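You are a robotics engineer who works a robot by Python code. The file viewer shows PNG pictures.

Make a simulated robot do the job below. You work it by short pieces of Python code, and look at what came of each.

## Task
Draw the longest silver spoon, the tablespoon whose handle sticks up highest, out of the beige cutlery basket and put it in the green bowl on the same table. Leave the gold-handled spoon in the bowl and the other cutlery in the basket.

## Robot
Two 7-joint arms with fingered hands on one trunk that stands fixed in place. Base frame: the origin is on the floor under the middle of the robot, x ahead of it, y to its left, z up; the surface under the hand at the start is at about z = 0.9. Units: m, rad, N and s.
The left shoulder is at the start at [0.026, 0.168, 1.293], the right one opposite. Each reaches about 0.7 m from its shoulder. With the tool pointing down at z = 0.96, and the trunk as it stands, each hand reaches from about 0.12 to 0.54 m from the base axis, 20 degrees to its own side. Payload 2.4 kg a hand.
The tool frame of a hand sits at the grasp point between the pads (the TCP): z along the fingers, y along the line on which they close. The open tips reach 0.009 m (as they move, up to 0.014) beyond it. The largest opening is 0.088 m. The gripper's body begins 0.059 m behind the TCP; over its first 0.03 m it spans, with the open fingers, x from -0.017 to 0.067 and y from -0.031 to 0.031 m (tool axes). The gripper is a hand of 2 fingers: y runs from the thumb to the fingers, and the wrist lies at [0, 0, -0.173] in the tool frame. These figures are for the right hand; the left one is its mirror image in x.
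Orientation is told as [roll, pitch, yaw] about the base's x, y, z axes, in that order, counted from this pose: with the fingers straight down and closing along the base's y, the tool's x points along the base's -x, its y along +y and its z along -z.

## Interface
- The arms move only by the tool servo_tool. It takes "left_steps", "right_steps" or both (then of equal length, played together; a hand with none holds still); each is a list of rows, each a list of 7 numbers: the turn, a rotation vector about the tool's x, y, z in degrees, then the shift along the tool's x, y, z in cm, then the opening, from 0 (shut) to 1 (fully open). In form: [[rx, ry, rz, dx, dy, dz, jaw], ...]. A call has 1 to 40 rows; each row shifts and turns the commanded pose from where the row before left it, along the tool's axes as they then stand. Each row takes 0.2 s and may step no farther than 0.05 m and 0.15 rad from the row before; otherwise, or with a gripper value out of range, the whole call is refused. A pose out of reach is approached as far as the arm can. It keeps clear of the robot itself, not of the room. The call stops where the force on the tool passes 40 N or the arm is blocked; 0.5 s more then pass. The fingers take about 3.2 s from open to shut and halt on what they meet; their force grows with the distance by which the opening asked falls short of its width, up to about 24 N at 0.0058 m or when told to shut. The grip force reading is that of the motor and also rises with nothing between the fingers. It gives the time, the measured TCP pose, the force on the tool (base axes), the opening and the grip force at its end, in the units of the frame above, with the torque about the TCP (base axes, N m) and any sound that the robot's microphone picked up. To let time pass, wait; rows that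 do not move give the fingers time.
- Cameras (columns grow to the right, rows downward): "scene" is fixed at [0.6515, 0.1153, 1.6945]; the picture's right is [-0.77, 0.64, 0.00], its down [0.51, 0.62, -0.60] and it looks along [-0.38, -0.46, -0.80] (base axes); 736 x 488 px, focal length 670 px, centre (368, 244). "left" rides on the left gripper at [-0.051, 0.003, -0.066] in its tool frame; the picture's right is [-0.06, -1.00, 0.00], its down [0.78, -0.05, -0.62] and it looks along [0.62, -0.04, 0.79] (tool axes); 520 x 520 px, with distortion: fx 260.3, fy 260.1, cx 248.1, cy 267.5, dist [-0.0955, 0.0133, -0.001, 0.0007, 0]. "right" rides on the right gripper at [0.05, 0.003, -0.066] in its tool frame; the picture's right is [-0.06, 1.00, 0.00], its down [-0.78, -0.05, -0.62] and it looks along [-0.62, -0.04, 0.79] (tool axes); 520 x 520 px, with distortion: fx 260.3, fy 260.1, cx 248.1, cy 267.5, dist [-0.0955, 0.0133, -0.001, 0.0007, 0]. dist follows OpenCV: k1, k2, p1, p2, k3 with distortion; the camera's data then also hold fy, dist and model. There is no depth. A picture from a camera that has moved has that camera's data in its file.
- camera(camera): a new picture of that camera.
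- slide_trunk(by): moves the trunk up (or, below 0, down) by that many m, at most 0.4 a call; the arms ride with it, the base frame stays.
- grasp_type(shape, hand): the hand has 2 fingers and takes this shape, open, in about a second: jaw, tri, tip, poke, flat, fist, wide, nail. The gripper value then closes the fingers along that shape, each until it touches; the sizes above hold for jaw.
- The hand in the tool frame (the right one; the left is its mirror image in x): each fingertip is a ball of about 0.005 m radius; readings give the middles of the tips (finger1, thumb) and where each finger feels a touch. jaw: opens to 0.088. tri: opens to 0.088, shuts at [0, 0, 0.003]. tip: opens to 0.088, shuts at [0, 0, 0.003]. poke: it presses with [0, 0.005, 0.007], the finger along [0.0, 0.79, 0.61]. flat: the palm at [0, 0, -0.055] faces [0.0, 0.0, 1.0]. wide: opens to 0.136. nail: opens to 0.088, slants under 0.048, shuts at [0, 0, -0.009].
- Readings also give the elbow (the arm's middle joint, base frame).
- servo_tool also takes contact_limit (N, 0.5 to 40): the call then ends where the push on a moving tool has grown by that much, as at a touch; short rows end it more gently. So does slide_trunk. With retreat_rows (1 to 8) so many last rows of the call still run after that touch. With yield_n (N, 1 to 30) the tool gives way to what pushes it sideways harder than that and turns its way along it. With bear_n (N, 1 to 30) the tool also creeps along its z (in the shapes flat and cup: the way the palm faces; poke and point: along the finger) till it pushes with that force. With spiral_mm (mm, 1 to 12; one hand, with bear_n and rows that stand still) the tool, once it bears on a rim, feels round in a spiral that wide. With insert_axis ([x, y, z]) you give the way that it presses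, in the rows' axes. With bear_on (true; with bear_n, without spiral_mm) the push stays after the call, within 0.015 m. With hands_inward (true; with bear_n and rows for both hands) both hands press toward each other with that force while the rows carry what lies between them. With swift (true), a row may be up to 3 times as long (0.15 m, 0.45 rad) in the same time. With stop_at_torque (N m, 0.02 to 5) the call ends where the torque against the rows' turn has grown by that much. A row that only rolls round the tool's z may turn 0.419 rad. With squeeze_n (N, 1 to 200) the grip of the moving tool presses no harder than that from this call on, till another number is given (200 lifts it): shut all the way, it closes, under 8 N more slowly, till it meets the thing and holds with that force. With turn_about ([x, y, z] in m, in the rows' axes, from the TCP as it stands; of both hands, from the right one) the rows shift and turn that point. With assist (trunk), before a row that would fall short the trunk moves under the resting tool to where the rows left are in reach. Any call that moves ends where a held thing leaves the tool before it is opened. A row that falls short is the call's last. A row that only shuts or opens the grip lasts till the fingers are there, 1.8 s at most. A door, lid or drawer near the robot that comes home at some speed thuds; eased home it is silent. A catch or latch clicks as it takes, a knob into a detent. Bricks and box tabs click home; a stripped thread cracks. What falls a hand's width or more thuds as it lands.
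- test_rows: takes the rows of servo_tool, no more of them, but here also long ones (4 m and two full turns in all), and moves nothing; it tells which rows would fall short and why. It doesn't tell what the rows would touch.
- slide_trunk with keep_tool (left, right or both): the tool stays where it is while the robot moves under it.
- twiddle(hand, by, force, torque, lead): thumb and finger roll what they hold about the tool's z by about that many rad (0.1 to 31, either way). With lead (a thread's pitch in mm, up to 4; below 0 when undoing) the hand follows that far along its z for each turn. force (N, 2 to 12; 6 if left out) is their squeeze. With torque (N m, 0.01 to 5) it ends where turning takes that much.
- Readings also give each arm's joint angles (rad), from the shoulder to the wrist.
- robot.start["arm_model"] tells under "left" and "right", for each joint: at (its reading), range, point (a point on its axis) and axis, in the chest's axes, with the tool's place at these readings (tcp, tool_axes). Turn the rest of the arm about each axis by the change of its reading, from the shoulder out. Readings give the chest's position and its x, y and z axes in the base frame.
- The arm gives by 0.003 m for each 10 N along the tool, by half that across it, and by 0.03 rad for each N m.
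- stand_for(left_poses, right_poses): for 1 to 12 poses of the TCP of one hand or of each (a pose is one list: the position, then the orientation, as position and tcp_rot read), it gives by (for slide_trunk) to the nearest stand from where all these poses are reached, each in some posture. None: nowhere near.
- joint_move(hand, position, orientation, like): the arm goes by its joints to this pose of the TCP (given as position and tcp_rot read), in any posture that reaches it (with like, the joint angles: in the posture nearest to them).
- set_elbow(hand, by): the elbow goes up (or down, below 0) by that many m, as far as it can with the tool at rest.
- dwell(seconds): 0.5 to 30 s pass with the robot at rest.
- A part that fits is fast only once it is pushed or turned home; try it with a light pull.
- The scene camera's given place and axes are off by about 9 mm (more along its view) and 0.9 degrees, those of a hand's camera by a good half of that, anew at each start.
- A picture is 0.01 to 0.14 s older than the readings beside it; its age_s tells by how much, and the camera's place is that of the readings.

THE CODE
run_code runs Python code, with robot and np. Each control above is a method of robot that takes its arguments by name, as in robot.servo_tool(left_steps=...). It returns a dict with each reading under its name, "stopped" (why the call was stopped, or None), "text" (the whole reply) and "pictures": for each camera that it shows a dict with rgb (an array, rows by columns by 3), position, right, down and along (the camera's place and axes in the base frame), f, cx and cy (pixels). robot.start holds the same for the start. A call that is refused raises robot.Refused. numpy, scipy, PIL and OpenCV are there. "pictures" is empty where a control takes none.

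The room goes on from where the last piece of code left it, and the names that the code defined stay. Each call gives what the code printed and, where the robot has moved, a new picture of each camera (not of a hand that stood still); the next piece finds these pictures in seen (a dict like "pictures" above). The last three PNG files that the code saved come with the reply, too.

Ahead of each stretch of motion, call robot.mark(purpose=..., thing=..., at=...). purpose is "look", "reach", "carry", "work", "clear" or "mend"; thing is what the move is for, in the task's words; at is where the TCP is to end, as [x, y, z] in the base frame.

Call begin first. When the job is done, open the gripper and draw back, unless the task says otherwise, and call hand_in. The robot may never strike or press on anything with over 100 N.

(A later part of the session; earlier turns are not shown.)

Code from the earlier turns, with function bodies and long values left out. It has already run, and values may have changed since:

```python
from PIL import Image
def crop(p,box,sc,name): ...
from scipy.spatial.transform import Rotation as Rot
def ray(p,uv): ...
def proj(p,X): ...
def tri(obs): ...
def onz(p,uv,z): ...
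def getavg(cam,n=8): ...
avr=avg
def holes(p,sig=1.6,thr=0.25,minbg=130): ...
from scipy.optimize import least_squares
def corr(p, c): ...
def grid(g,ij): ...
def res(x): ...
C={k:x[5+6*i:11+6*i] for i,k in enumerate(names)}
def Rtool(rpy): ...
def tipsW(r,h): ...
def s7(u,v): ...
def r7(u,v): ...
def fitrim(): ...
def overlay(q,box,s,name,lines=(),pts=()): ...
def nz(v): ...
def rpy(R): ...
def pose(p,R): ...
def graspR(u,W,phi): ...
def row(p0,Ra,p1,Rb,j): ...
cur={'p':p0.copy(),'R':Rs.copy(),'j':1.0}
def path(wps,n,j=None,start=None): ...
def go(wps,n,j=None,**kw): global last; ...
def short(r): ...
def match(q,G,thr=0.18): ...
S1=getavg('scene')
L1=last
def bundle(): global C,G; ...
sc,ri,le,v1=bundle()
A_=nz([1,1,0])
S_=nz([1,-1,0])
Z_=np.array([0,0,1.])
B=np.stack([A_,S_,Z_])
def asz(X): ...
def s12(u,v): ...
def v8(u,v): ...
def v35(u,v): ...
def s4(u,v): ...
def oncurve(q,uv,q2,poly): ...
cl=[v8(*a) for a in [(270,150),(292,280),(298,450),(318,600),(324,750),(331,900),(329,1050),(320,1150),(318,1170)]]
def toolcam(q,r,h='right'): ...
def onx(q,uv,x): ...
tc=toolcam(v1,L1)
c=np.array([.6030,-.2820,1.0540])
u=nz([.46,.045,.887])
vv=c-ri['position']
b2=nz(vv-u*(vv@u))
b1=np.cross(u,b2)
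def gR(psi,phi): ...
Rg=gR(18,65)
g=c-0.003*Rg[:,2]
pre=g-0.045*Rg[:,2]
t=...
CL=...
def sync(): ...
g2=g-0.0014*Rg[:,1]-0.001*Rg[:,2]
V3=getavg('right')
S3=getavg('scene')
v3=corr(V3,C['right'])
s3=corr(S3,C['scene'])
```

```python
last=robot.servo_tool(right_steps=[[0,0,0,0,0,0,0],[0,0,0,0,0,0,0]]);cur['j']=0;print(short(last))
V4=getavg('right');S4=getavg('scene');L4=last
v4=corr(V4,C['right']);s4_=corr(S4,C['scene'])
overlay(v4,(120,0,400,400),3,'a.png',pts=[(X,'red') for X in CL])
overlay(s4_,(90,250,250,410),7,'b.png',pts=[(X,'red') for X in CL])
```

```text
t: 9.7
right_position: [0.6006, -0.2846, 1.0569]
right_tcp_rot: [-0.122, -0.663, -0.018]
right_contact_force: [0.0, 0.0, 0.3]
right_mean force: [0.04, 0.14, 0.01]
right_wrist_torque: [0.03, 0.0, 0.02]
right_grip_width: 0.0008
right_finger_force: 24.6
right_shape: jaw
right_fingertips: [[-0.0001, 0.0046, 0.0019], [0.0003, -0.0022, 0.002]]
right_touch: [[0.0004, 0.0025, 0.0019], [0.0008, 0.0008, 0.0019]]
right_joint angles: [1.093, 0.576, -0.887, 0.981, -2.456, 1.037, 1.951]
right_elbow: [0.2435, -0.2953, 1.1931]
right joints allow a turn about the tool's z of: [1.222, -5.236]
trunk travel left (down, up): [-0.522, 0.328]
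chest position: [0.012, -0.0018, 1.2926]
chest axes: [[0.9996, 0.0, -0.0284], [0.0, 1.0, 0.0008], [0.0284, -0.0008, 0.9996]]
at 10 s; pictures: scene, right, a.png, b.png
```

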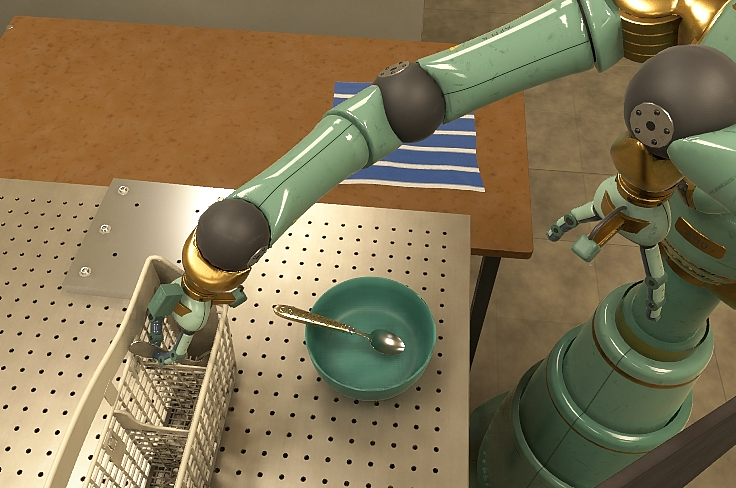

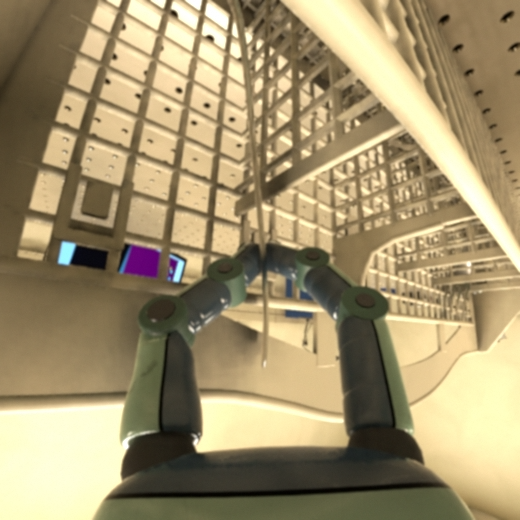

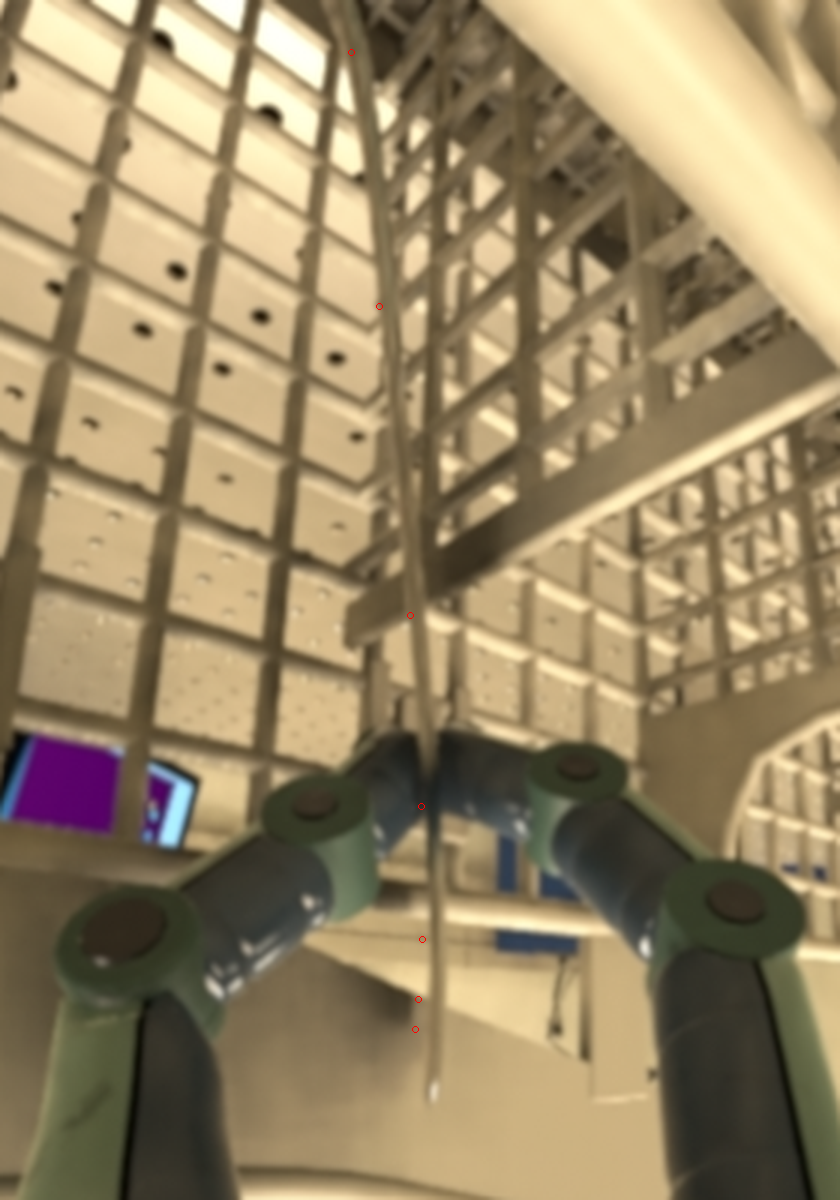

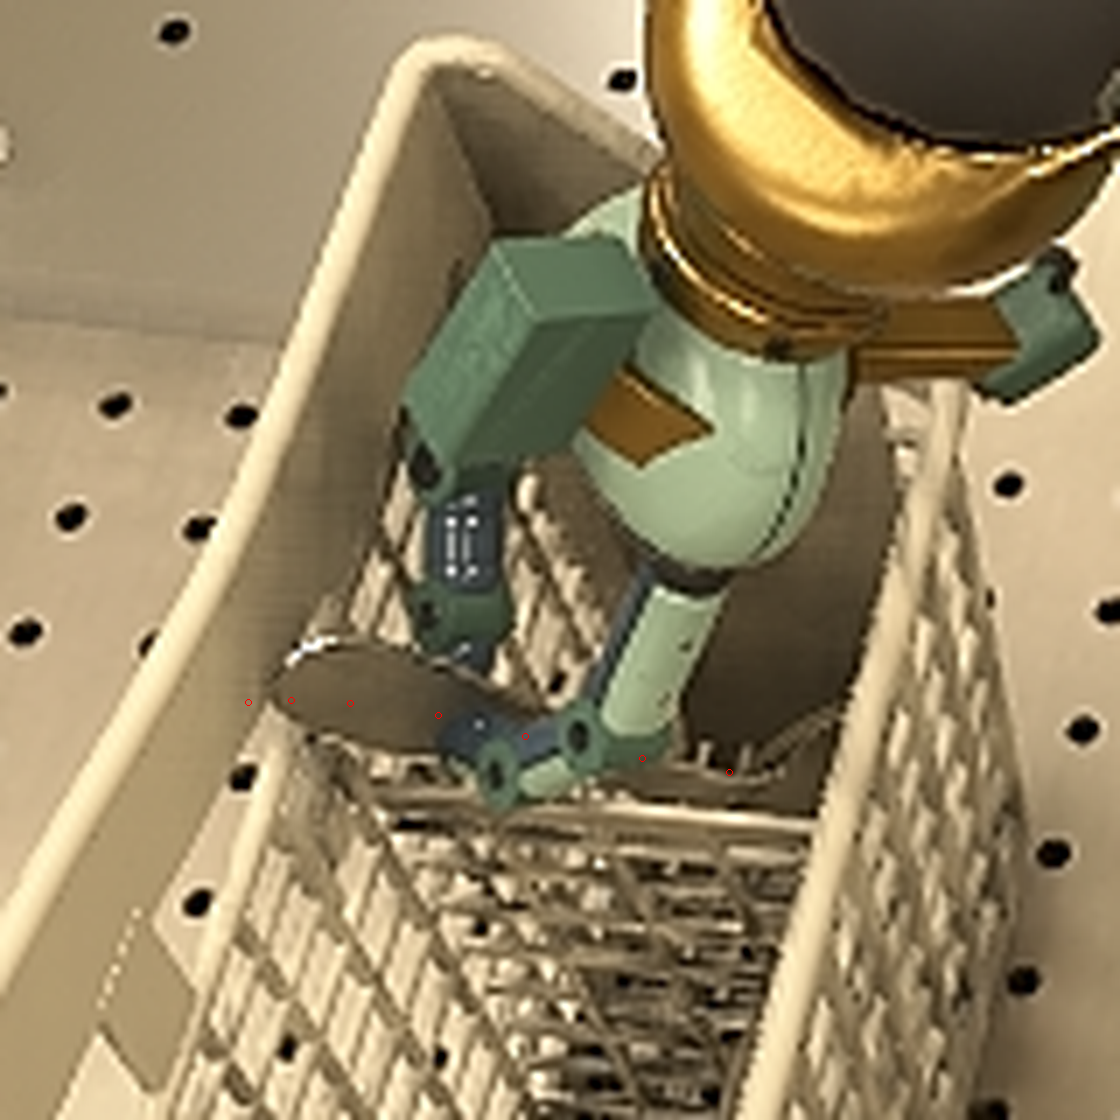

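```python
def T(r,X): return (np.array(X)-np.array(r['right_position']))@Rtool(r['right_tcp_rot'])
cl=[(120+a/3-.5,b/3-.5) for a,b in [(325,-60),(342,0),(358,55),(375,170),(390,310),(405,470),(418,615),(428,750),(436,900),(437,1000),(433,1100),(432,1150)]]
for uv in [(270,685),(370,700),(640,770),(745,790)]:
    X,e=oncurve(s4_,(90+uv[0]/7-.5,250+uv[1]/7-.5),v4,cl);print(X,asz(X),T(last,X),e,(proj(v4,X)-[120,0]+.5)*3)
X,e=tri([(s4_,(90+270/7-.5,250+685/7-.5)),(v4,(120+433/3-.5,1098/3-.5))]);print('tip',X,asz(X),T(last,X),e)
print('bottom corners',asz(onz(ri,(240+185/4,230+75/4),.899)),asz(onz(ri,(240+78/4,230+160/4),.899)),asz(onz(sc,s4(828,560),.899)),asz(onz(sc,s4(730,950),.899)))
d=np.abs(S4['rgb'].astype(int)-S3['rgb']).sum(2)
crop({'rgb':np.clip(d*3,0,255).astype(np.uint8)},(90,250,250,410),7,'a.png')
crop(S4,(160,320,250,400),12,'b.png')
```

```text
[ 0.6233 -0.2807  1.0901] [0.2423 0.6392 1.0901] [-0.0383  0.0028 -0.0126] 0.09756877349608126 [ 433.9067 1073.3947]
[ 0.6127 -0.2801  1.074 ] [0.2352 0.6313 1.074 ] [-0.02    0.0039 -0.0067] 0.10987526019073426 [436.1473 947.6679]
[ 0.5819 -0.2846  1.0084] [0.2102 0.6127 1.0084] [0.0446 0.0029 0.0265] 0.15764768002550664 [389.4023 306.6725]
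[ 0.5671 -0.2902  0.9752] [0.1958 0.6062 0.9752] [ 0.0766 -0.0008  0.0442] 0.03513886903106145 [333.6835 -28.9658]
tip [ 0.6233 -0.2799  1.0927] [0.2428 0.6387 1.0927] [-0.0399  0.0033 -0.0148] [0.0009, 0.0009]
bottom corners [0.1543 0.585  0.899 ] [0.1514 0.6479 0.899 ] [0.1769 0.5739 0.899 ] [0.3011 0.5749 0.899 ]
at 10 s; pictures: a.png, b.png
```

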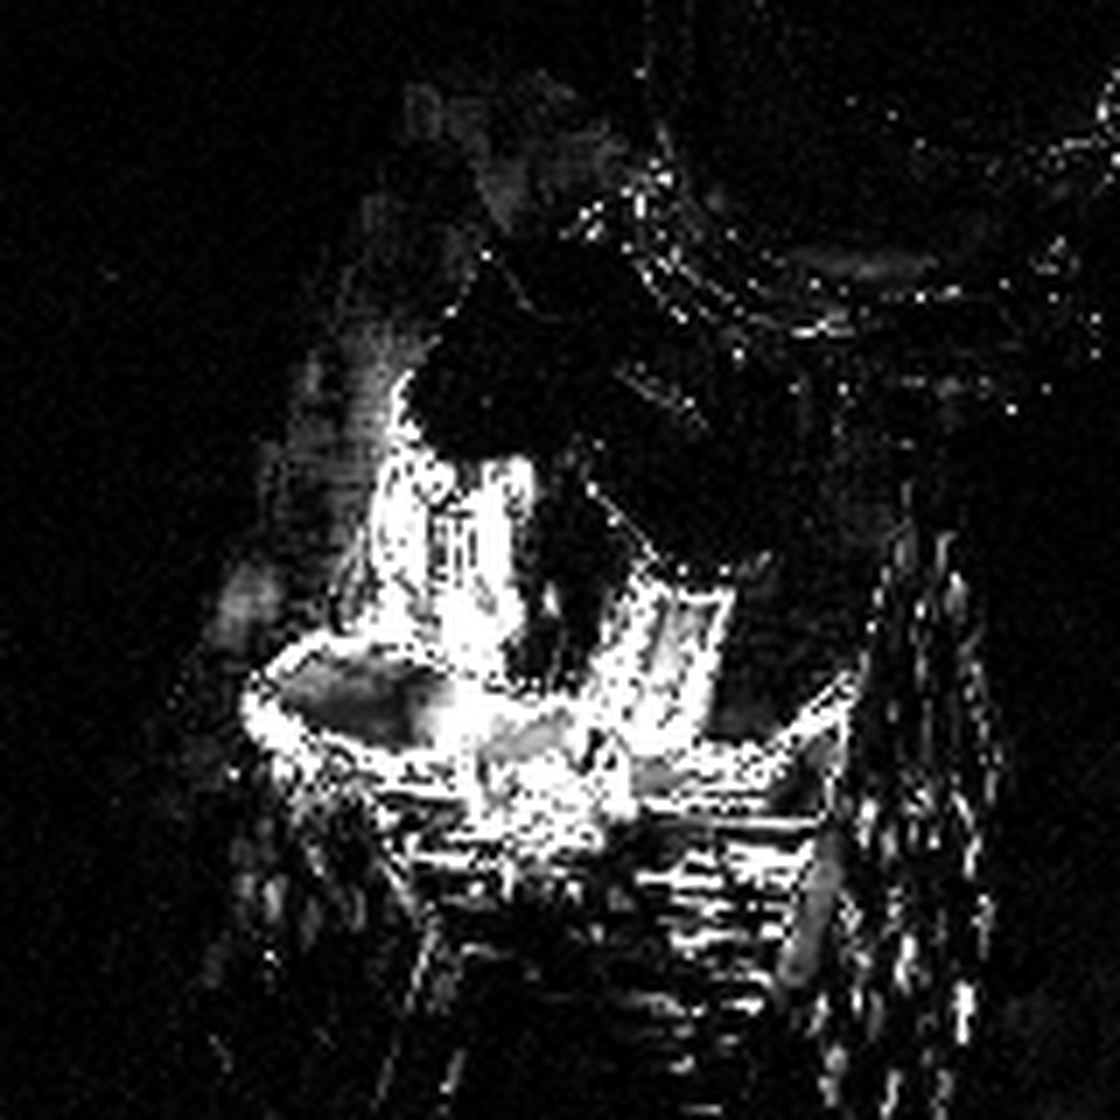

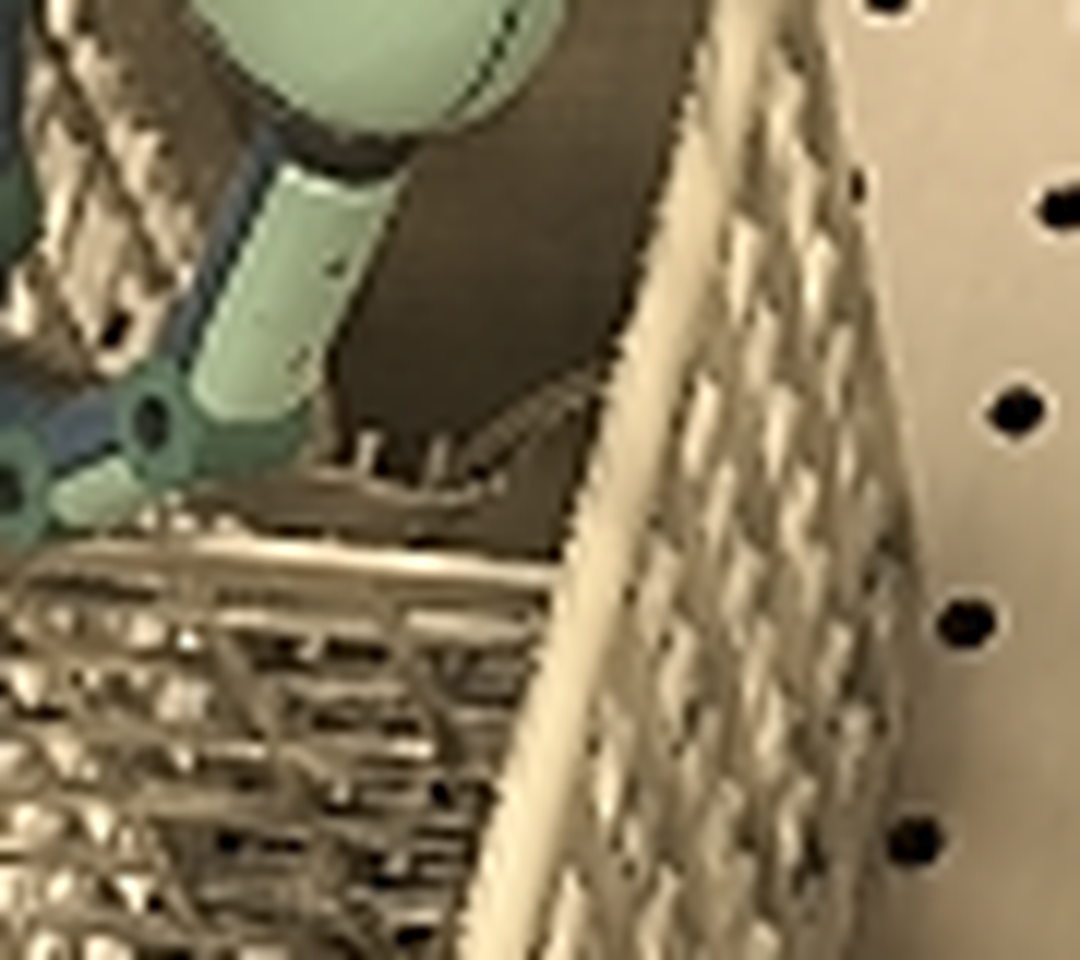

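```python
sync()
ax=nz(np.cross(u,Z_))
Rl=Rot.from_rotvec(ax*np.radians(8)).as_matrix()@cur['R'];pl=cur['p']+[-.004,0,.175]
t=robot.test_rows(right_steps=path([(pl,Rl)],14)[0])['text'];print(t)
if 'every row' in t:
    robot.mark(purpose='carry',thing='longest silver spoon',at=[float(a) for a in pl])
    go([(pl,Rl)],14,contact_limit=3.5)
    V5=getavg('right');S5=getavg('scene');L5=last
    v5=corr(V5,C['right']);s5=corr(S5,C['scene'])
    def Wd(r,X): return np.array(r['right_position'])+np.array(X)@Rtool(r['right_tcp_rot']).T
    SP=np.array([[-.039,.003,-.0135],[.0446,.0029,.0265],[.0766,-.001,.044],[.144,-.008,.078]])
    overlay(s5,(30,200,250,380),6,'a.png',pts=[(X,'red') for X in Wd(last,SP)])
```

```text
every row is in reach
right fingertips at the last pose, as now bent (base frame): [[0.6, -0.279, 1.231], [0.599, -0.286, 1.232]]
t: 17.1
right_position: [0.5987, -0.2842, 1.2324]
right_tcp_rot: [-0.096, -0.8, -0.04]
right_contact_force: [-0.1, -0.3, -1.1]
right_wrist_torque: [0.0, -0.01, 0.03]
right_grip_width: 0.0008
right_finger_force: 24.1
right_shape: jaw
right_fingertips: [[-0.0001, 0.0046, 0.0019], [0.0003, -0.0022, 0.002]]
right_touch: [[-0.0003, 0.0039, 0.0016], [-0.0001, 0.0003, 0.002]]
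right_joint angles: [1.332, 0.665, -0.801, 1.22, -2.41, 1.325, 1.969]
right_elbow: [0.2491, -0.3181, 1.2515]
right joints allow a turn about the tool's z of: [1.222, -5.236]
trunk travel left (down, up): [-0.522, 0.328]
chest position: [0.012, -0.002, 1.2926]
chest axes: [[0.9996, 0.0, -0.0284], [0.0, 1.0, 0.0009], [0.0284, -0.0009, 0.9996]]
at 17 s; pictures: scene, right, a.png
```

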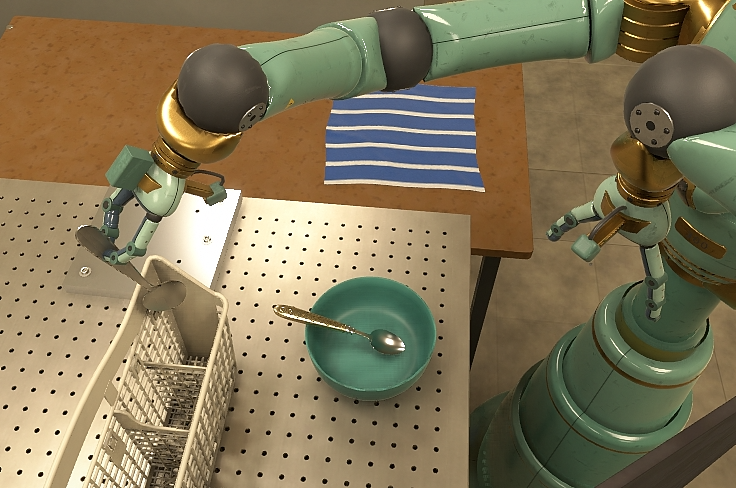

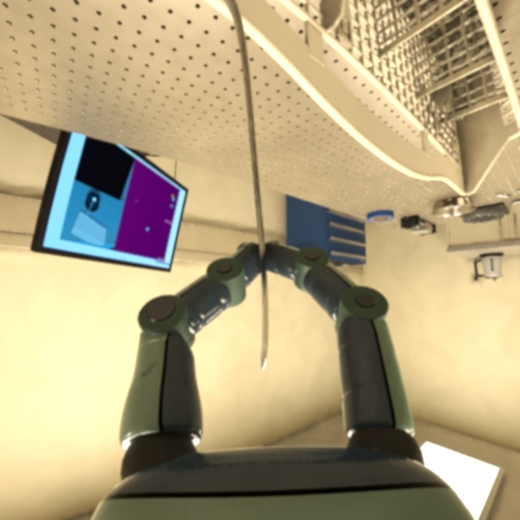

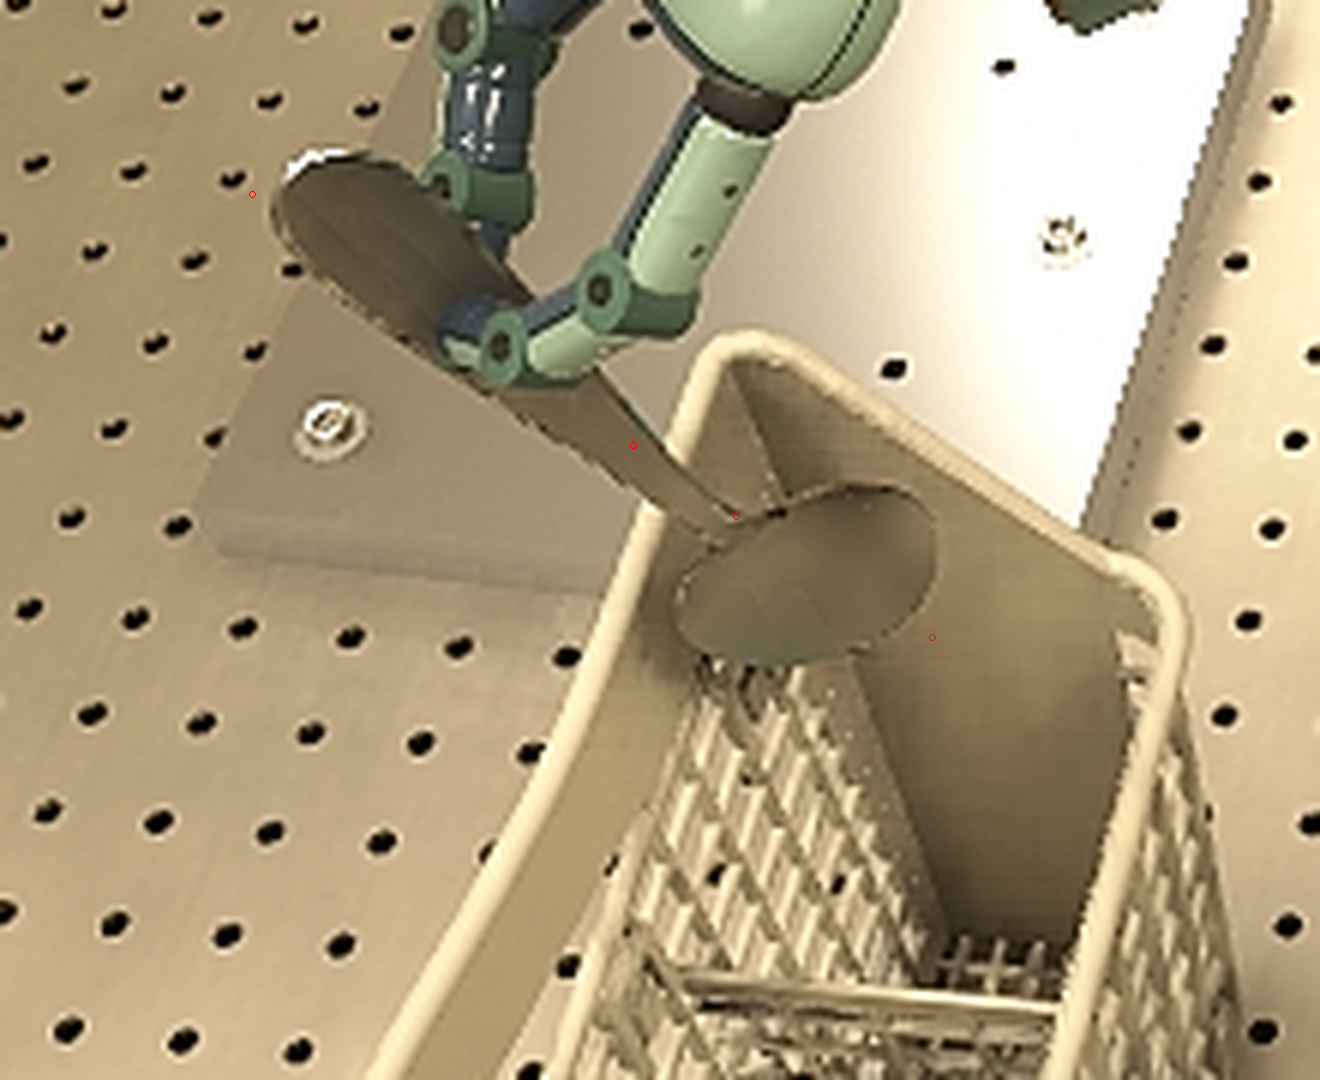

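```python
def s6(u,v): return (30+u/6-.5,200+v/6-.5)
cl5=[(228,-12),(233,0),(239,18),(245,57),(250,103),(255,157),(259,205),(262.5,250),(265,300),(265.5,333),(264,367),(264,380)]
Q=[]
for uv in [(280,190),(370,245),(560,405),(640,470),(715,527)]:
    X,e=oncurve(s5,s6(*uv),v5,cl5);Q.append(T(last,X));print(X,Q[-1],round(e,2))
Q=np.array(Q)
dirn=Q[-1]-Q[0];dirn[1]=0;dirn=nz(dirn);wv=np.cross([0,1,0],dirn);print(dirn,wv)
ell=np.array([s6(*a) for a in [(675,605),(700,560),(780,513),(865,486),(920,502),(938,555),(915,610),(860,648),(770,665),(700,652)]])
th=np.linspace(0,2*np.pi,400)
def head(p):
    l,y,ang,hl,hw,off=p
    cen=Q[-1]+l*dirn+[0,y,0]+off*wv;d=np.cos(ang)*dirn+np.sin(ang)*np.array([0,1,0])
    return cen,d,cen+hl*np.cos(th)[:,None]*d+hw*np.sin(th)[:,None]*wv
def f(p):
    cen,d,E=head(p);U=proj(s5,Wd(last,E))
    base=cen-p[3]*d
    return np.r_[np.linalg.norm(U[:,None]-ell[None],axis=2).min(0),(Wd(L4,cen+p[3]*d)[2]-0.907)/0.003,(base-Q[-1]-0.004*dirn-[0,-.003,0])/0.004,p[5]/0.002]
s=least_squares(f,[.035,0,.1,.033,.023,0],x_scale=[.01,.01,.1,.01,.01,.01],diff_step=1e-3);hp=s.x;print(hp,s.fun)
cen,hd,E=head(hp);print('head centre',cen,'tip',cen+hp[3]*hd,Wd(last,cen+hp[3]*hd))
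crop(V5,(270,0,520,200),5,'a.png')
crop(S5,(260,265,450,410),7,'b.png')
crop(avr,(295,80,460,250),7,'c.png')
```

```text
[ 0.6056 -0.3845  1.1599] [ 0.0444 -0.0939  0.0676] 197.43
[ 0.5991 -0.3644  1.1599] [ 0.0495 -0.0747  0.0605] 172.41
[ 0.5897 -0.3155  1.1599] [ 0.0575 -0.0272  0.0478] 77.76
[ 0.5856 -0.2962  1.1599] [ 0.0608 -0.0085  0.0425] 28.21
[ 0.58   -0.2894  1.1463] [ 0.0746 -0.0014  0.0471] 0.09
[ 0.8268  0.     -0.5625] [-0.5625  0.     -0.8268]
[ 0.0682  0.0066  0.0263  0.0828  0.0211 -0.0154] [ 1.449   2.5324  3.238   1.4992  4.4989  7.4947  0.3957  4.2569  3.9835
  0.413  13.5938 -1.6785  1.8493  5.797  -7.6972]
head centre [0.1396 0.0051 0.0215] tip [ 0.208   0.0073 -0.0251] [ 0.4369 -0.268   1.1001]
at 17 s; pictures: a.png, b.png, c.png
```

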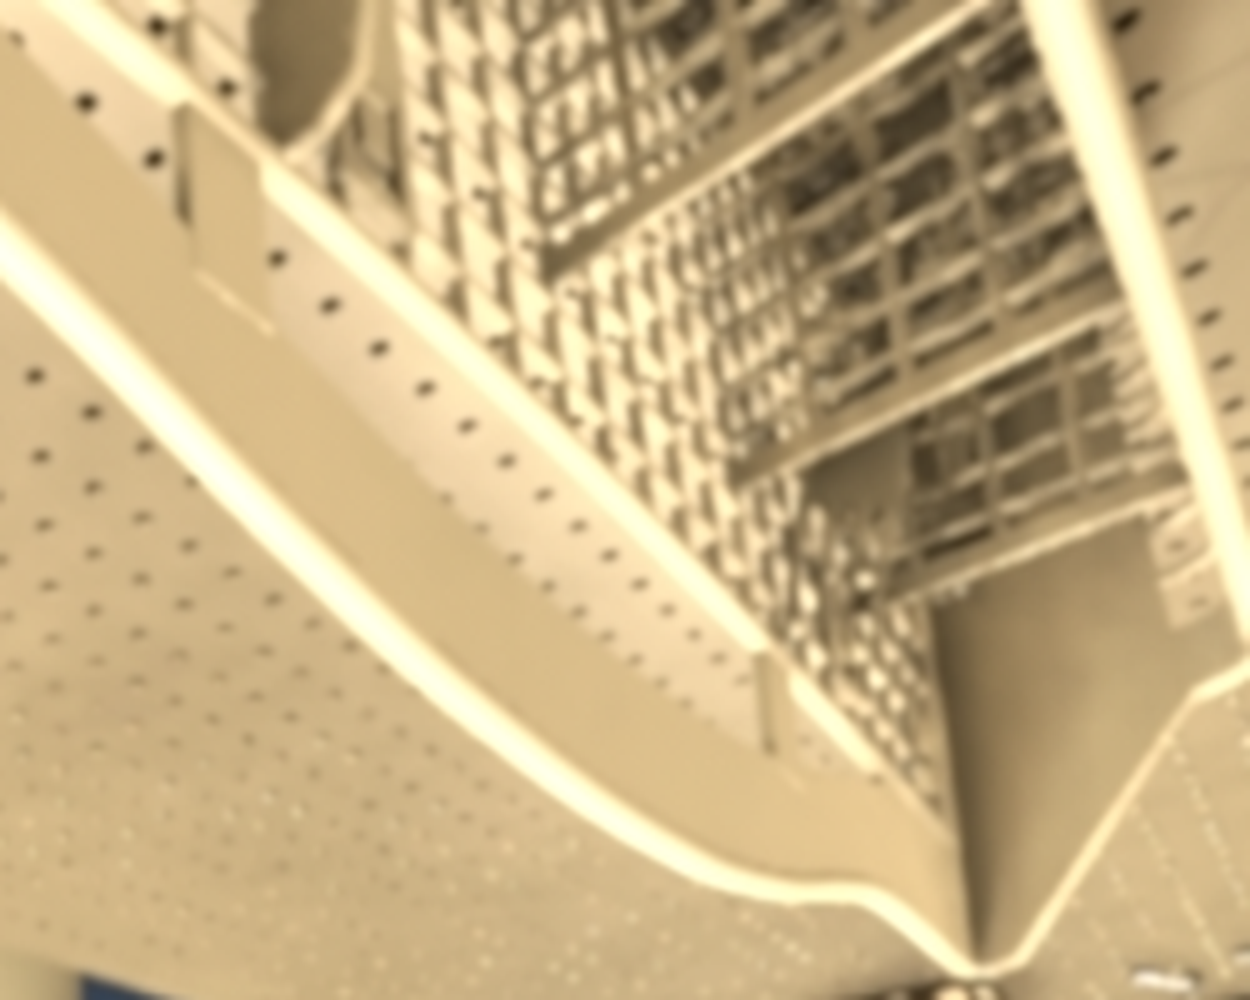

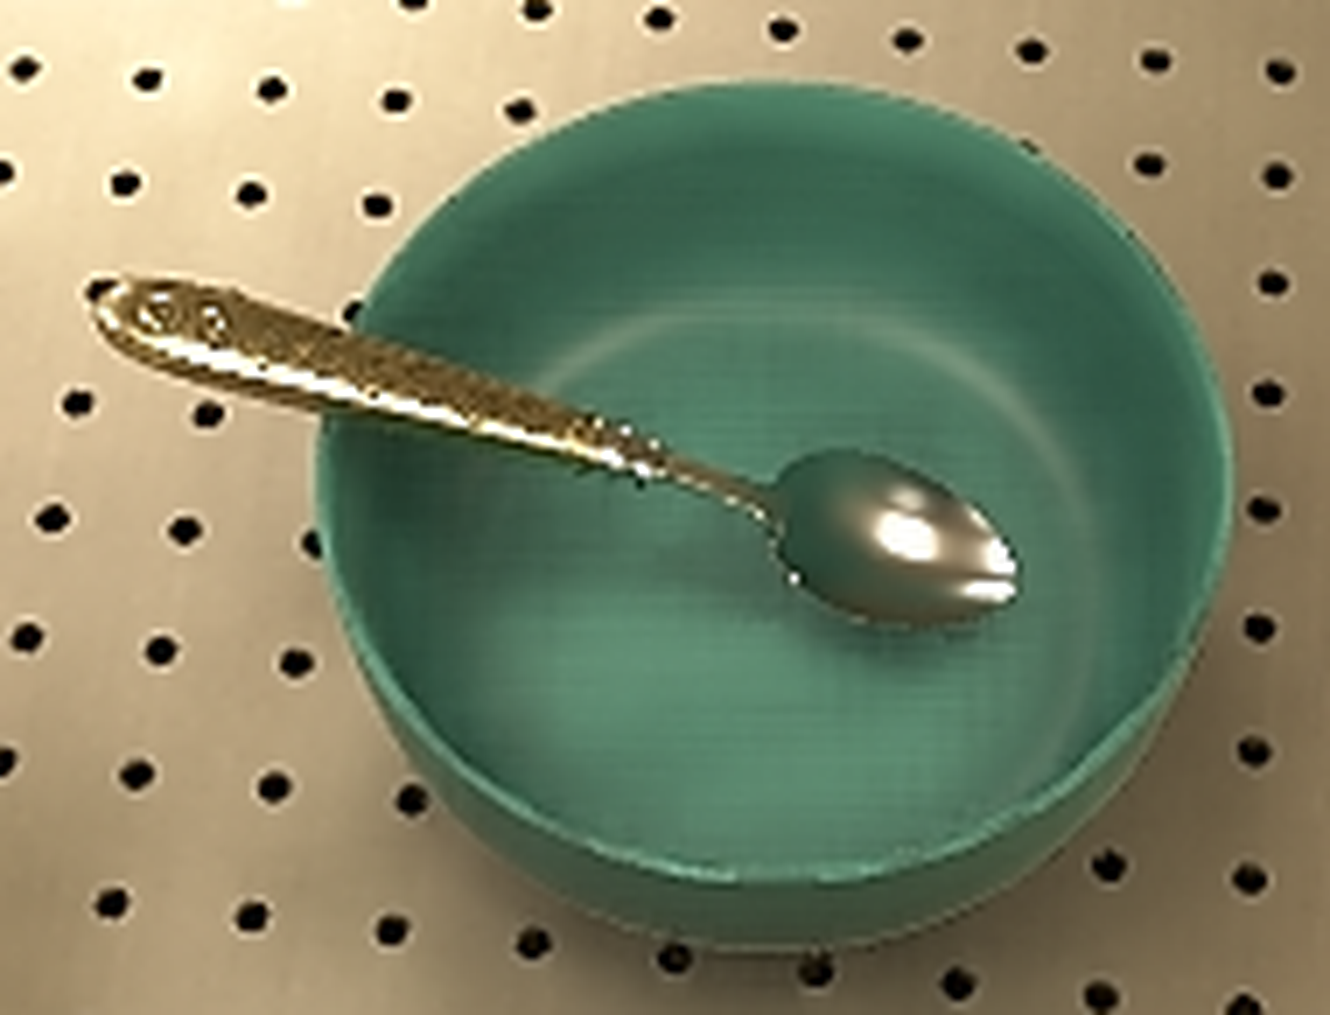

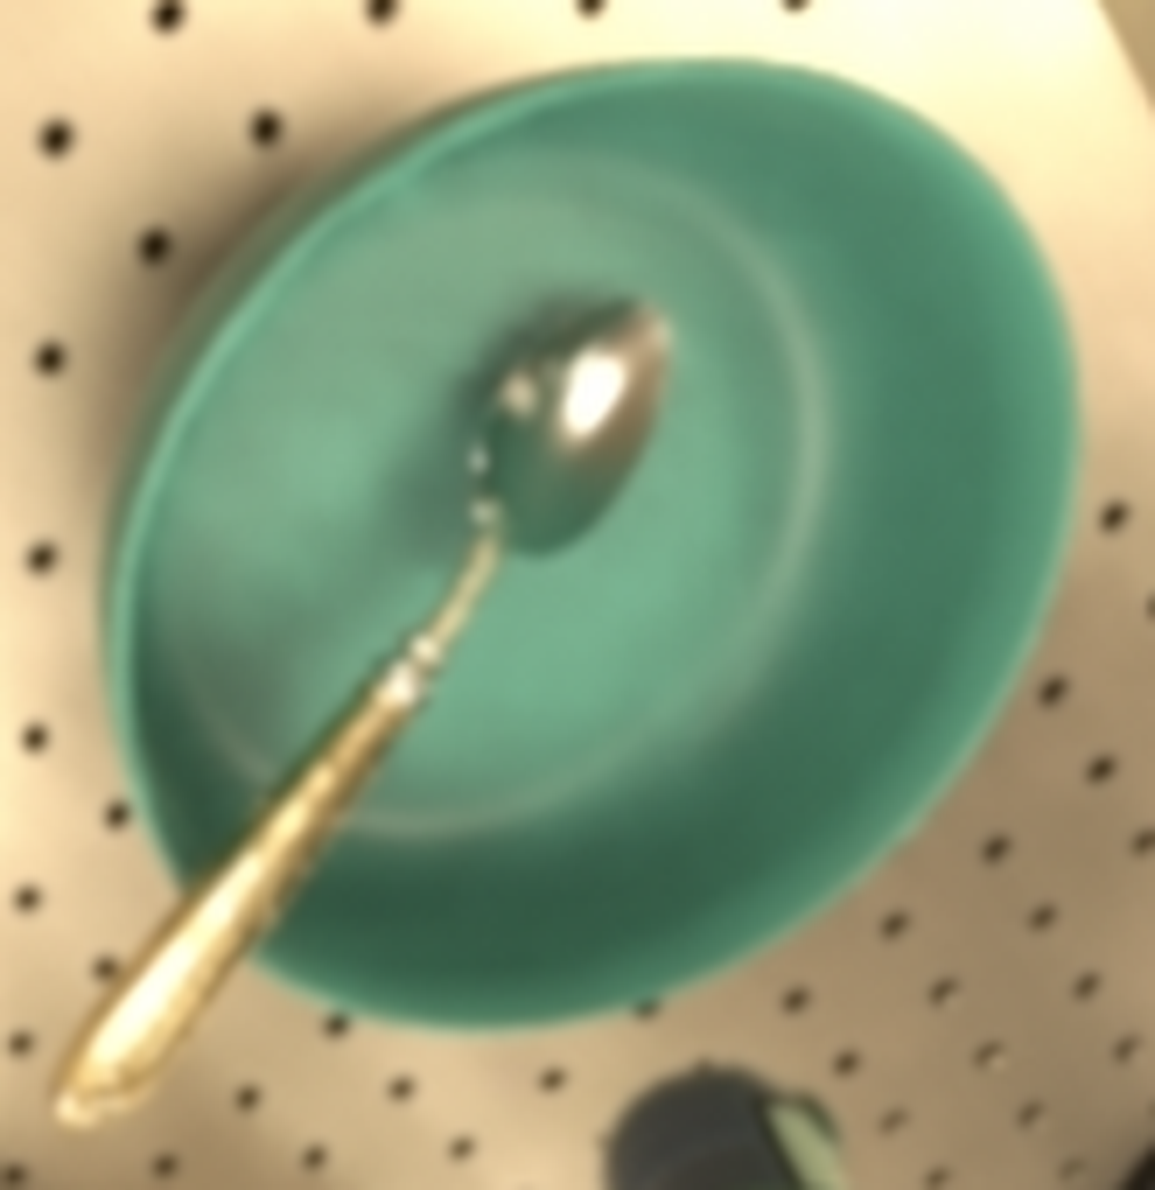

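```python
def oncurve(q,uv,q2,poly):
    o,d=ray(q,uv);ts=np.arange(0.03,1.1,0.0002);X=o+ts[:,None]*d
    D_=X-q2['position'];ok=(D_@q2['along']>0.5*np.linalg.norm(D_,axis=1))&(X[:,2]>0.89);X=X[ok];U=proj(q2,X)
    poly=np.array(poly);pp=np.concatenate([np.linspace(poly[i],poly[i+1],150) for i in range(len(poly)-1)])
    D=np.linalg.norm(U[:,None]-pp[None],axis=2).min(1);i=D.argmin();return X[i],D[i]
Q=[]
for uv in [(280,190),(370,245),(560,405),(640,470),(715,527)]:
    X,e=oncurve(s5,s6(*uv),v5,cl5);Q.append(T(last,X));print(X,Q[-1],round(e,2))
Q=np.array(Q)
dirn=Q[-1]-Q[0];dirn[1]=0;dirn=nz(dirn);wv=np.cross([0,1,0],dirn);print(dirn,wv)
s=least_squares(f,[.035,0.001,.1,.033,.023,0.001],x_scale=[.01,.01,.1,.01,.01,.01],diff_step=1e-2);hp=s.x;print(hp,s.fun)
cen,hd,E=head(hp);print('head centre',cen,'tip',cen+hp[3]*hd,Wd(last,cen+hp[3]*hd))
def sb(u,v): return (260+u/7-.5,265+v/7-.5)
def rb(u,v): return (295+u/7-.5,80+v/7-.5)
gold=[]
for a,b in [((1018,585),(660,310)),((775,510),(493,535)),((640,455),(410,675)),((92,305),(70,1120))]:
    X,e=tri([(sc,sb(*a)),(ri,rb(*b))]);gold.append(X);print('gold',X,e)
gold=np.array(gold)
def circ(pts,z0):
    f=lambda b:[np.linalg.norm(onz(q,uv,b[2])[:2]-b[:2])-b[3] for q,uv in pts]
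    s=least_squares(f,[.37,-.2,z0,.07]);print(s.x,s.fun);return s.x
bowl=circ([(sc,sb(*a)) for a in [(320,480),(460,200),(780,85),(1100,210),(1228,480),(1140,720),(780,878),(470,785)]]+[(ri,rb(*a)) for a in [(700,65),(1075,400),(900,835),(480,1022),(125,620),(230,335),(430,155)]],.95)
flo=circ([(sc,sb(*a)) for a in [(560,380),(770,312),(950,358),(1060,460),(1095,600),(1030,770)]]+[(ri,rb(*a)) for a in [(540,160),(740,235),(820,430),(750,660),(430,825),(240,765)]],.91)
```

```text
[ 0.6134 -0.2812  1.2673] [-0.0352  0.0022 -0.0142] 0.04
[ 0.6068 -0.2806  1.2507] [-0.0187  0.0032 -0.0074] 0.18
[ 0.5937 -0.2829  1.1991] [0.0274 0.0029 0.0193] 0.14
[ 0.5872 -0.2849  1.1741] [0.0498 0.0019 0.0324] 0.15
[ 0.58   -0.2894  1.1463] [ 0.0746 -0.0014  0.0471] 0.09
[0.8732 0.     0.4873] [ 0.4873  0.     -0.8732]
[ 0.0403 -0.0072 -0.162   0.0347  0.0219  0.001 ] [0.1265 0.1662 0.9799 0.869  0.4729 1.0408 0.5226 0.664  0.4309 0.2272
 0.1196 0.5555 0.3568 0.0377 0.4756]
head centre [ 0.1103 -0.0086  0.0659] tip [ 0.1402 -0.0142  0.0826] [ 0.5582 -0.3047  1.0755]
gold [ 0.3367 -0.1781  0.9035] [0.0002, 0.0002]
gold [ 0.3696 -0.2105  0.9239] [0.0007, 0.0007]
gold [ 0.3881 -0.2279  0.9407] [0.0014, 0.0014]
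gold [ 0.4556 -0.2931  0.9781] [0.001, 0.001]
[ 0.3741 -0.2041  0.9551  0.0802] [ 0.0005 -0.0001  0.0009  0.      0.0001 -0.     -0.0004  0.0013 -0.0001
  0.0002  0.0001 -0.0014 -0.0004  0.0003 -0.0008]
[ 0.3741 -0.204   0.9088  0.0606] [-0.0002 -0.0008 -0.0007 -0.0002 -0.0013 -0.0016  0.0021  0.0006  0.0004
  0.0019 -0.0017  0.0014]
at 17 s; pictures: none, as the robot has not moved
```

```python
ht=cen+hp[3]*hd
Lh=np.r_[Q@dirn,ht@dirn];Yh=np.r_[Q[:,1],ht[1]];w0=float(np.mean(Q@wv));print(Lh,Yh,w0)
def place(al,rho,tipxy,zt=0.9055,el=None,ht=ht):
    a=np.radians(al);r=np.radians(rho);h=np.array([np.cos(a),np.sin(a),0]);Y=np.cross(Z_,h)
    line=np.linspace(-0.035,0.09,200);Lp=line[:,None]*dirn+np.interp(line,Lh,Yh)[:,None]*np.array([0,1,0])+w0*wv
    for e in (np.radians(np.arange(10,45,0.1)) if el is None else [np.radians(el)]):
        uu=np.cos(e)*h+np.sin(e)*Z_;Nn=np.cross(uu,Y);y=np.cos(r)*Y+np.sin(r)*Nn
        R=np.stack([-uu,y,np.cross(y,-uu)],1)@np.stack([dirn,[0,1,0],wv],1).T
        p=np.r_[bowl[:2]+tipxy,zt]-R@ht
        X=p+Lp@R.T;i=np.abs(np.linalg.norm(X[:,:2]-bowl[:2],axis=1)-0.079).argmin()
        if X[i,2]>bowl[2]+0.003: break
    return p,R,np.degrees(e),line[i]
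sync()
for al,rho,txy in [(105,-75,(.042,-.037)),(105,-55,(.042,-.037)),(95,-75,(.034,-.044)),(95,-55,(.034,-.044)),(-10,40,(-.033,.045)),(-115,70,(.024,.05))]:
    p,R,e,l=place(al,rho,txy)
    print(al,rho,p,rpy(R),e,l,'wrist',p-.173*R[:,2],'cam',p+R@[.05,0,-.066],'turn',np.degrees(Rot.from_matrix(cur['R'].T@R).magnitude()))
    print('   ',robot.test_rows(right_steps=path([(p,R)],24)[0])['text'])
a=S5['rgb'][265:320,130:195].astype(float);a=np.clip((a-60)*2.2,0,255).astype(np.uint8)
Image.fromarray(a).resize((65*16,55*16),Image.BICUBIC).save('a.png')
```

```text
[-0.0376 -0.0199  0.0333  0.0593  0.0881  0.1627] [ 0.0022  0.0032  0.0029  0.0019 -0.0014 -0.0142] -0.003936150964265388
105 -75 [ 0.3711 -0.1016  0.9776] [-1.0807 -0.3441  1.309 ] 30.69999999999992 0.031582914572864315 wrist [ 0.2166 -0.0887  1.0543] cam [ 0.3    -0.1422  0.99  ] turn 67.74755411676335
    right hand would fall short: row 15, 16, 17, 19, 21 (row 15: joint 5, 7 at its end (1 is at the shoulder); short by 0.011 m and 0.035 rad; another posture of the arm reaches the last pose; with assist the robot looks for a place from which the rows are in reach)
right fingertips at the last pose, as now bent (base frame): [[0.37, -0.1, 0.972], [0.373, -0.103, 0.978]]
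105 -55 [ 0.3673 -0.1026  0.9769] [-0.8135 -0.1847  1.4145] 29.299999999999933 0.029698492462311557 wrist [ 0.2398 -0.1045  1.0937] cam [ 0.311  -0.1519  1.0122] turn 78.03603474066365
    right hand would fall short: row 19, 21 (row 19: joint 3, 5 at its end (1 is at the shoulder); short by 0.018 m and 0.052 rad; another posture of the arm reaches the last pose; with assist the robot looks for a place from which the rows are in reach)
right fingertips at the last pose, as now bent (base frame): [[0.364, -0.102, 0.971], [0.369, -0.103, 0.977]]
95 -75 [ 0.3881 -0.103   0.9776] [-1.0807 -0.3441  1.1345] 30.69999999999992 0.030954773869346724 wrist [ 0.2381 -0.0633  1.0543] cam [ 0.311  -0.1305  0.99  ] turn 62.16772502925947
    right hand would fall short: row 20 (row 20: joint 5, 7 at its end (1 is at the shoulder); short by 0.009 m and 0.017 rad; another posture of the arm reaches the last pose; with assist the robot looks for a place from which the rows are in reach)
right fingertips at the last pose, as now bent (base frame): [[0.388, -0.101, 0.972], [0.39, -0.105, 0.978]]
95 -55 [ 0.3841 -0.1032  0.9769] [-0.8135 -0.1847  1.2399] 29.299999999999933 0.029698492462311557 wrist [ 0.2582 -0.083   1.0937] cam [ 0.3201 -0.142   1.0122] turn 70.84691745516655
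    every row is in reach
right fingertips at the last pose, as now bent (base frame): [[0.382, -0.101, 0.972], [0.386, -0.104, 0.977]]
-10 40 [ 0.4862 -0.1761  0.9786] [0.6364 0.0124 0.1441] 22.399999999999956 0.049798994974874375 wrist [ 0.5027 -0.2776  1.1178] cam [ 0.443  -0.222   1.0323] turn 65.41005103412763
    every row is in reach
right fingertips at the last pose, as now bent (base frame): [[0.485, -0.171, 0.98], [0.485, -0.176, 0.976]]
-115 70 [ 0.3345 -0.2937  0.9618] [ 1.1423 -0.0651 -1.5304] 14.999999999999982 0.019648241206030148 wrist [ 0.1771 -0.2953  1.0335] cam [ 0.2724 -0.2444  0.9859] turn 87.30675201642885
    every row is in reach
right fingertips at the last pose, as now bent (base frame): [[0.337, -0.293, 0.966], [0.335, -0.294, 0.959]]
at 17 s; pictures: scene, a.png
```

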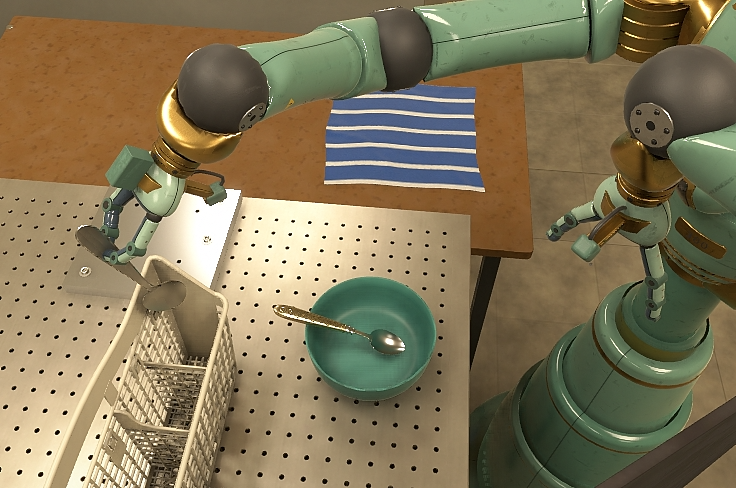

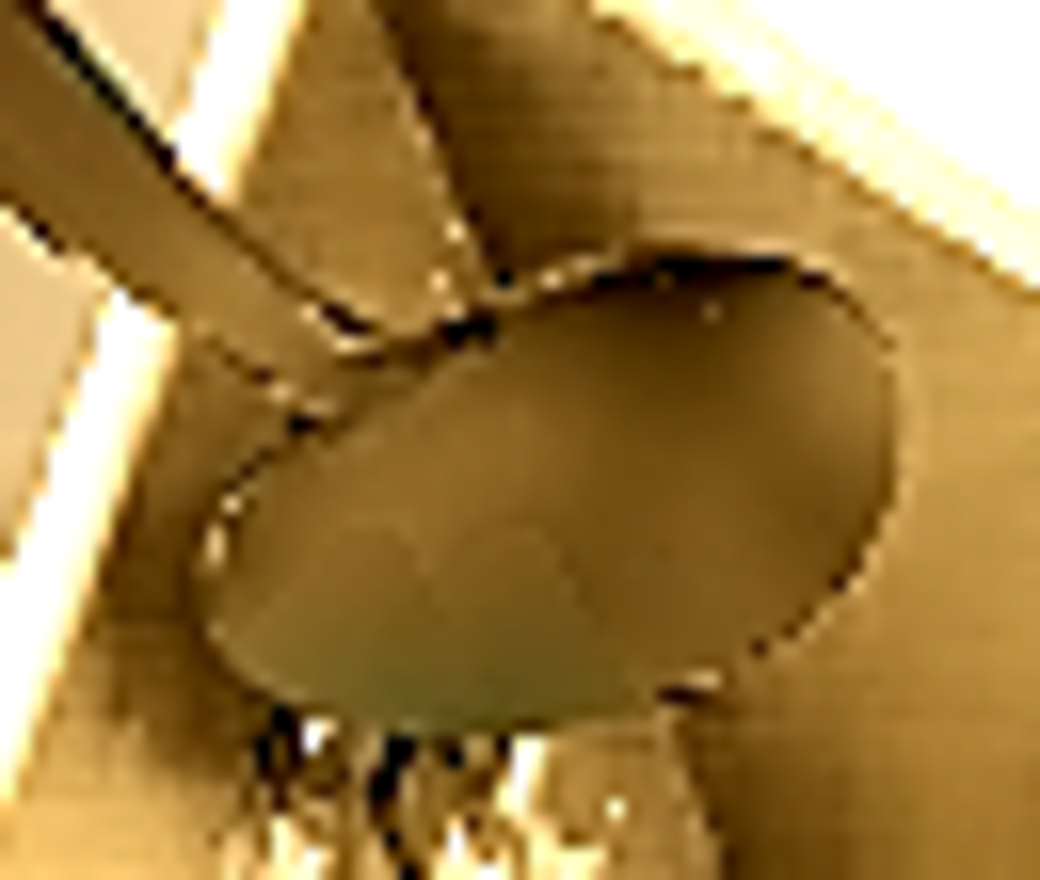

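```python
al=-120
txy=np.array([0.030,0.047])
pf,Rf,e,l=place(al,76,txy,zt=.9065);print(pf,rpy(Rf),e,l)
ph,Rh,_,_=place(al,72,txy*0.95,zt=.935,el=20)
Rm=cur['R']@Rot.from_rotvec(0.5*Rot.from_matrix(cur['R'].T@Rh).as_rotvec()).as_matrix()
wps=[(np.array([.43,-.28,1.165]),Rm),(ph,Rh)]
rows,PP,RR=path(wps,22)
for p,R in list(zip(PP,RR))[::2]:
    print(p,'head',p+R@ht,asz(p+R@ht)[:2],'cam',p+R@[.06,0,-.06])
print(robot.test_rows(right_steps=rows+[row(ph,Rh,pf,Rf,0),row(pf,Rf,pf-.05*Rf[:,2],Rf,.3),row(pf,Rf,pf+[0,-.04,.1],Rf,.3)])['text'])
```

```text
[ 0.327  -0.2903  0.9612] [ 1.2371 -0.1032 -1.599 ] 14.399999999999986 0.019648241206030148
[ 0.5987 -0.2842  1.2324] head [ 0.5582 -0.3047  1.0755] [0.1793 0.6101] cam [ 0.5144 -0.2751  1.231 ]
[ 0.581  -0.2835  1.228 ] head [ 0.5431 -0.2936  1.0694] [0.1764 0.5917] cam [ 0.4971 -0.2711  1.2254]
[ 0.5535 -0.2825  1.2209] head [ 0.5207 -0.2765  1.061 ] [0.1727 0.5637] cam [ 0.4706 -0.2649  1.2169]
[ 0.5192 -0.2813  1.2108] head [ 0.4944 -0.2551  1.0515] [0.1692 0.53  ] cam [ 0.438  -0.257   1.2057]
[ 0.4816 -0.2804  1.1964] head [ 0.4677 -0.2319  1.041 ] [0.1667 0.4947] cam [ 0.4032 -0.2484  1.1911]
[ 0.4448 -0.2799  1.1761] head [ 0.4444 -0.2096  1.0287] [0.166  0.4624] cam [ 0.37   -0.2401  1.1719]
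[ 0.4126 -0.2804  1.1486] head [ 0.4272 -0.1906  1.0129] [0.1673 0.4368] cam [ 0.342  -0.2332  1.1467]
[ 0.3863 -0.2817  1.1152] head [ 0.4164 -0.1764  0.9941] [0.1697 0.4191] cam [ 0.3204 -0.2283  1.1168]
[ 0.3654 -0.2835  1.0802] head [ 0.4101 -0.1671  0.9747] [0.1718 0.4081] cam [ 0.304  -0.2252  1.0858]
[ 0.3491 -0.2853  1.0477] head [ 0.4064 -0.162   0.9573] [0.1728 0.4019] cam [ 0.2918 -0.2235  1.0574]
[ 0.337  -0.2869  1.0214] head [ 0.4041 -0.1599  0.9436] [0.1727 0.3988] cam [ 0.2829 -0.2229  1.0348]
[ 0.3294 -0.2879  1.0044] head [ 0.4026 -0.1595  0.935 ] [0.1719 0.3975] cam [ 0.2774 -0.2228  1.0202]
every row is in reach
right fingertips at the last pose, as now bent (base frame): [[0.282, -0.327, 1.082], [0.28, -0.327, 1.075]]
at 17 s; pictures: scene
```

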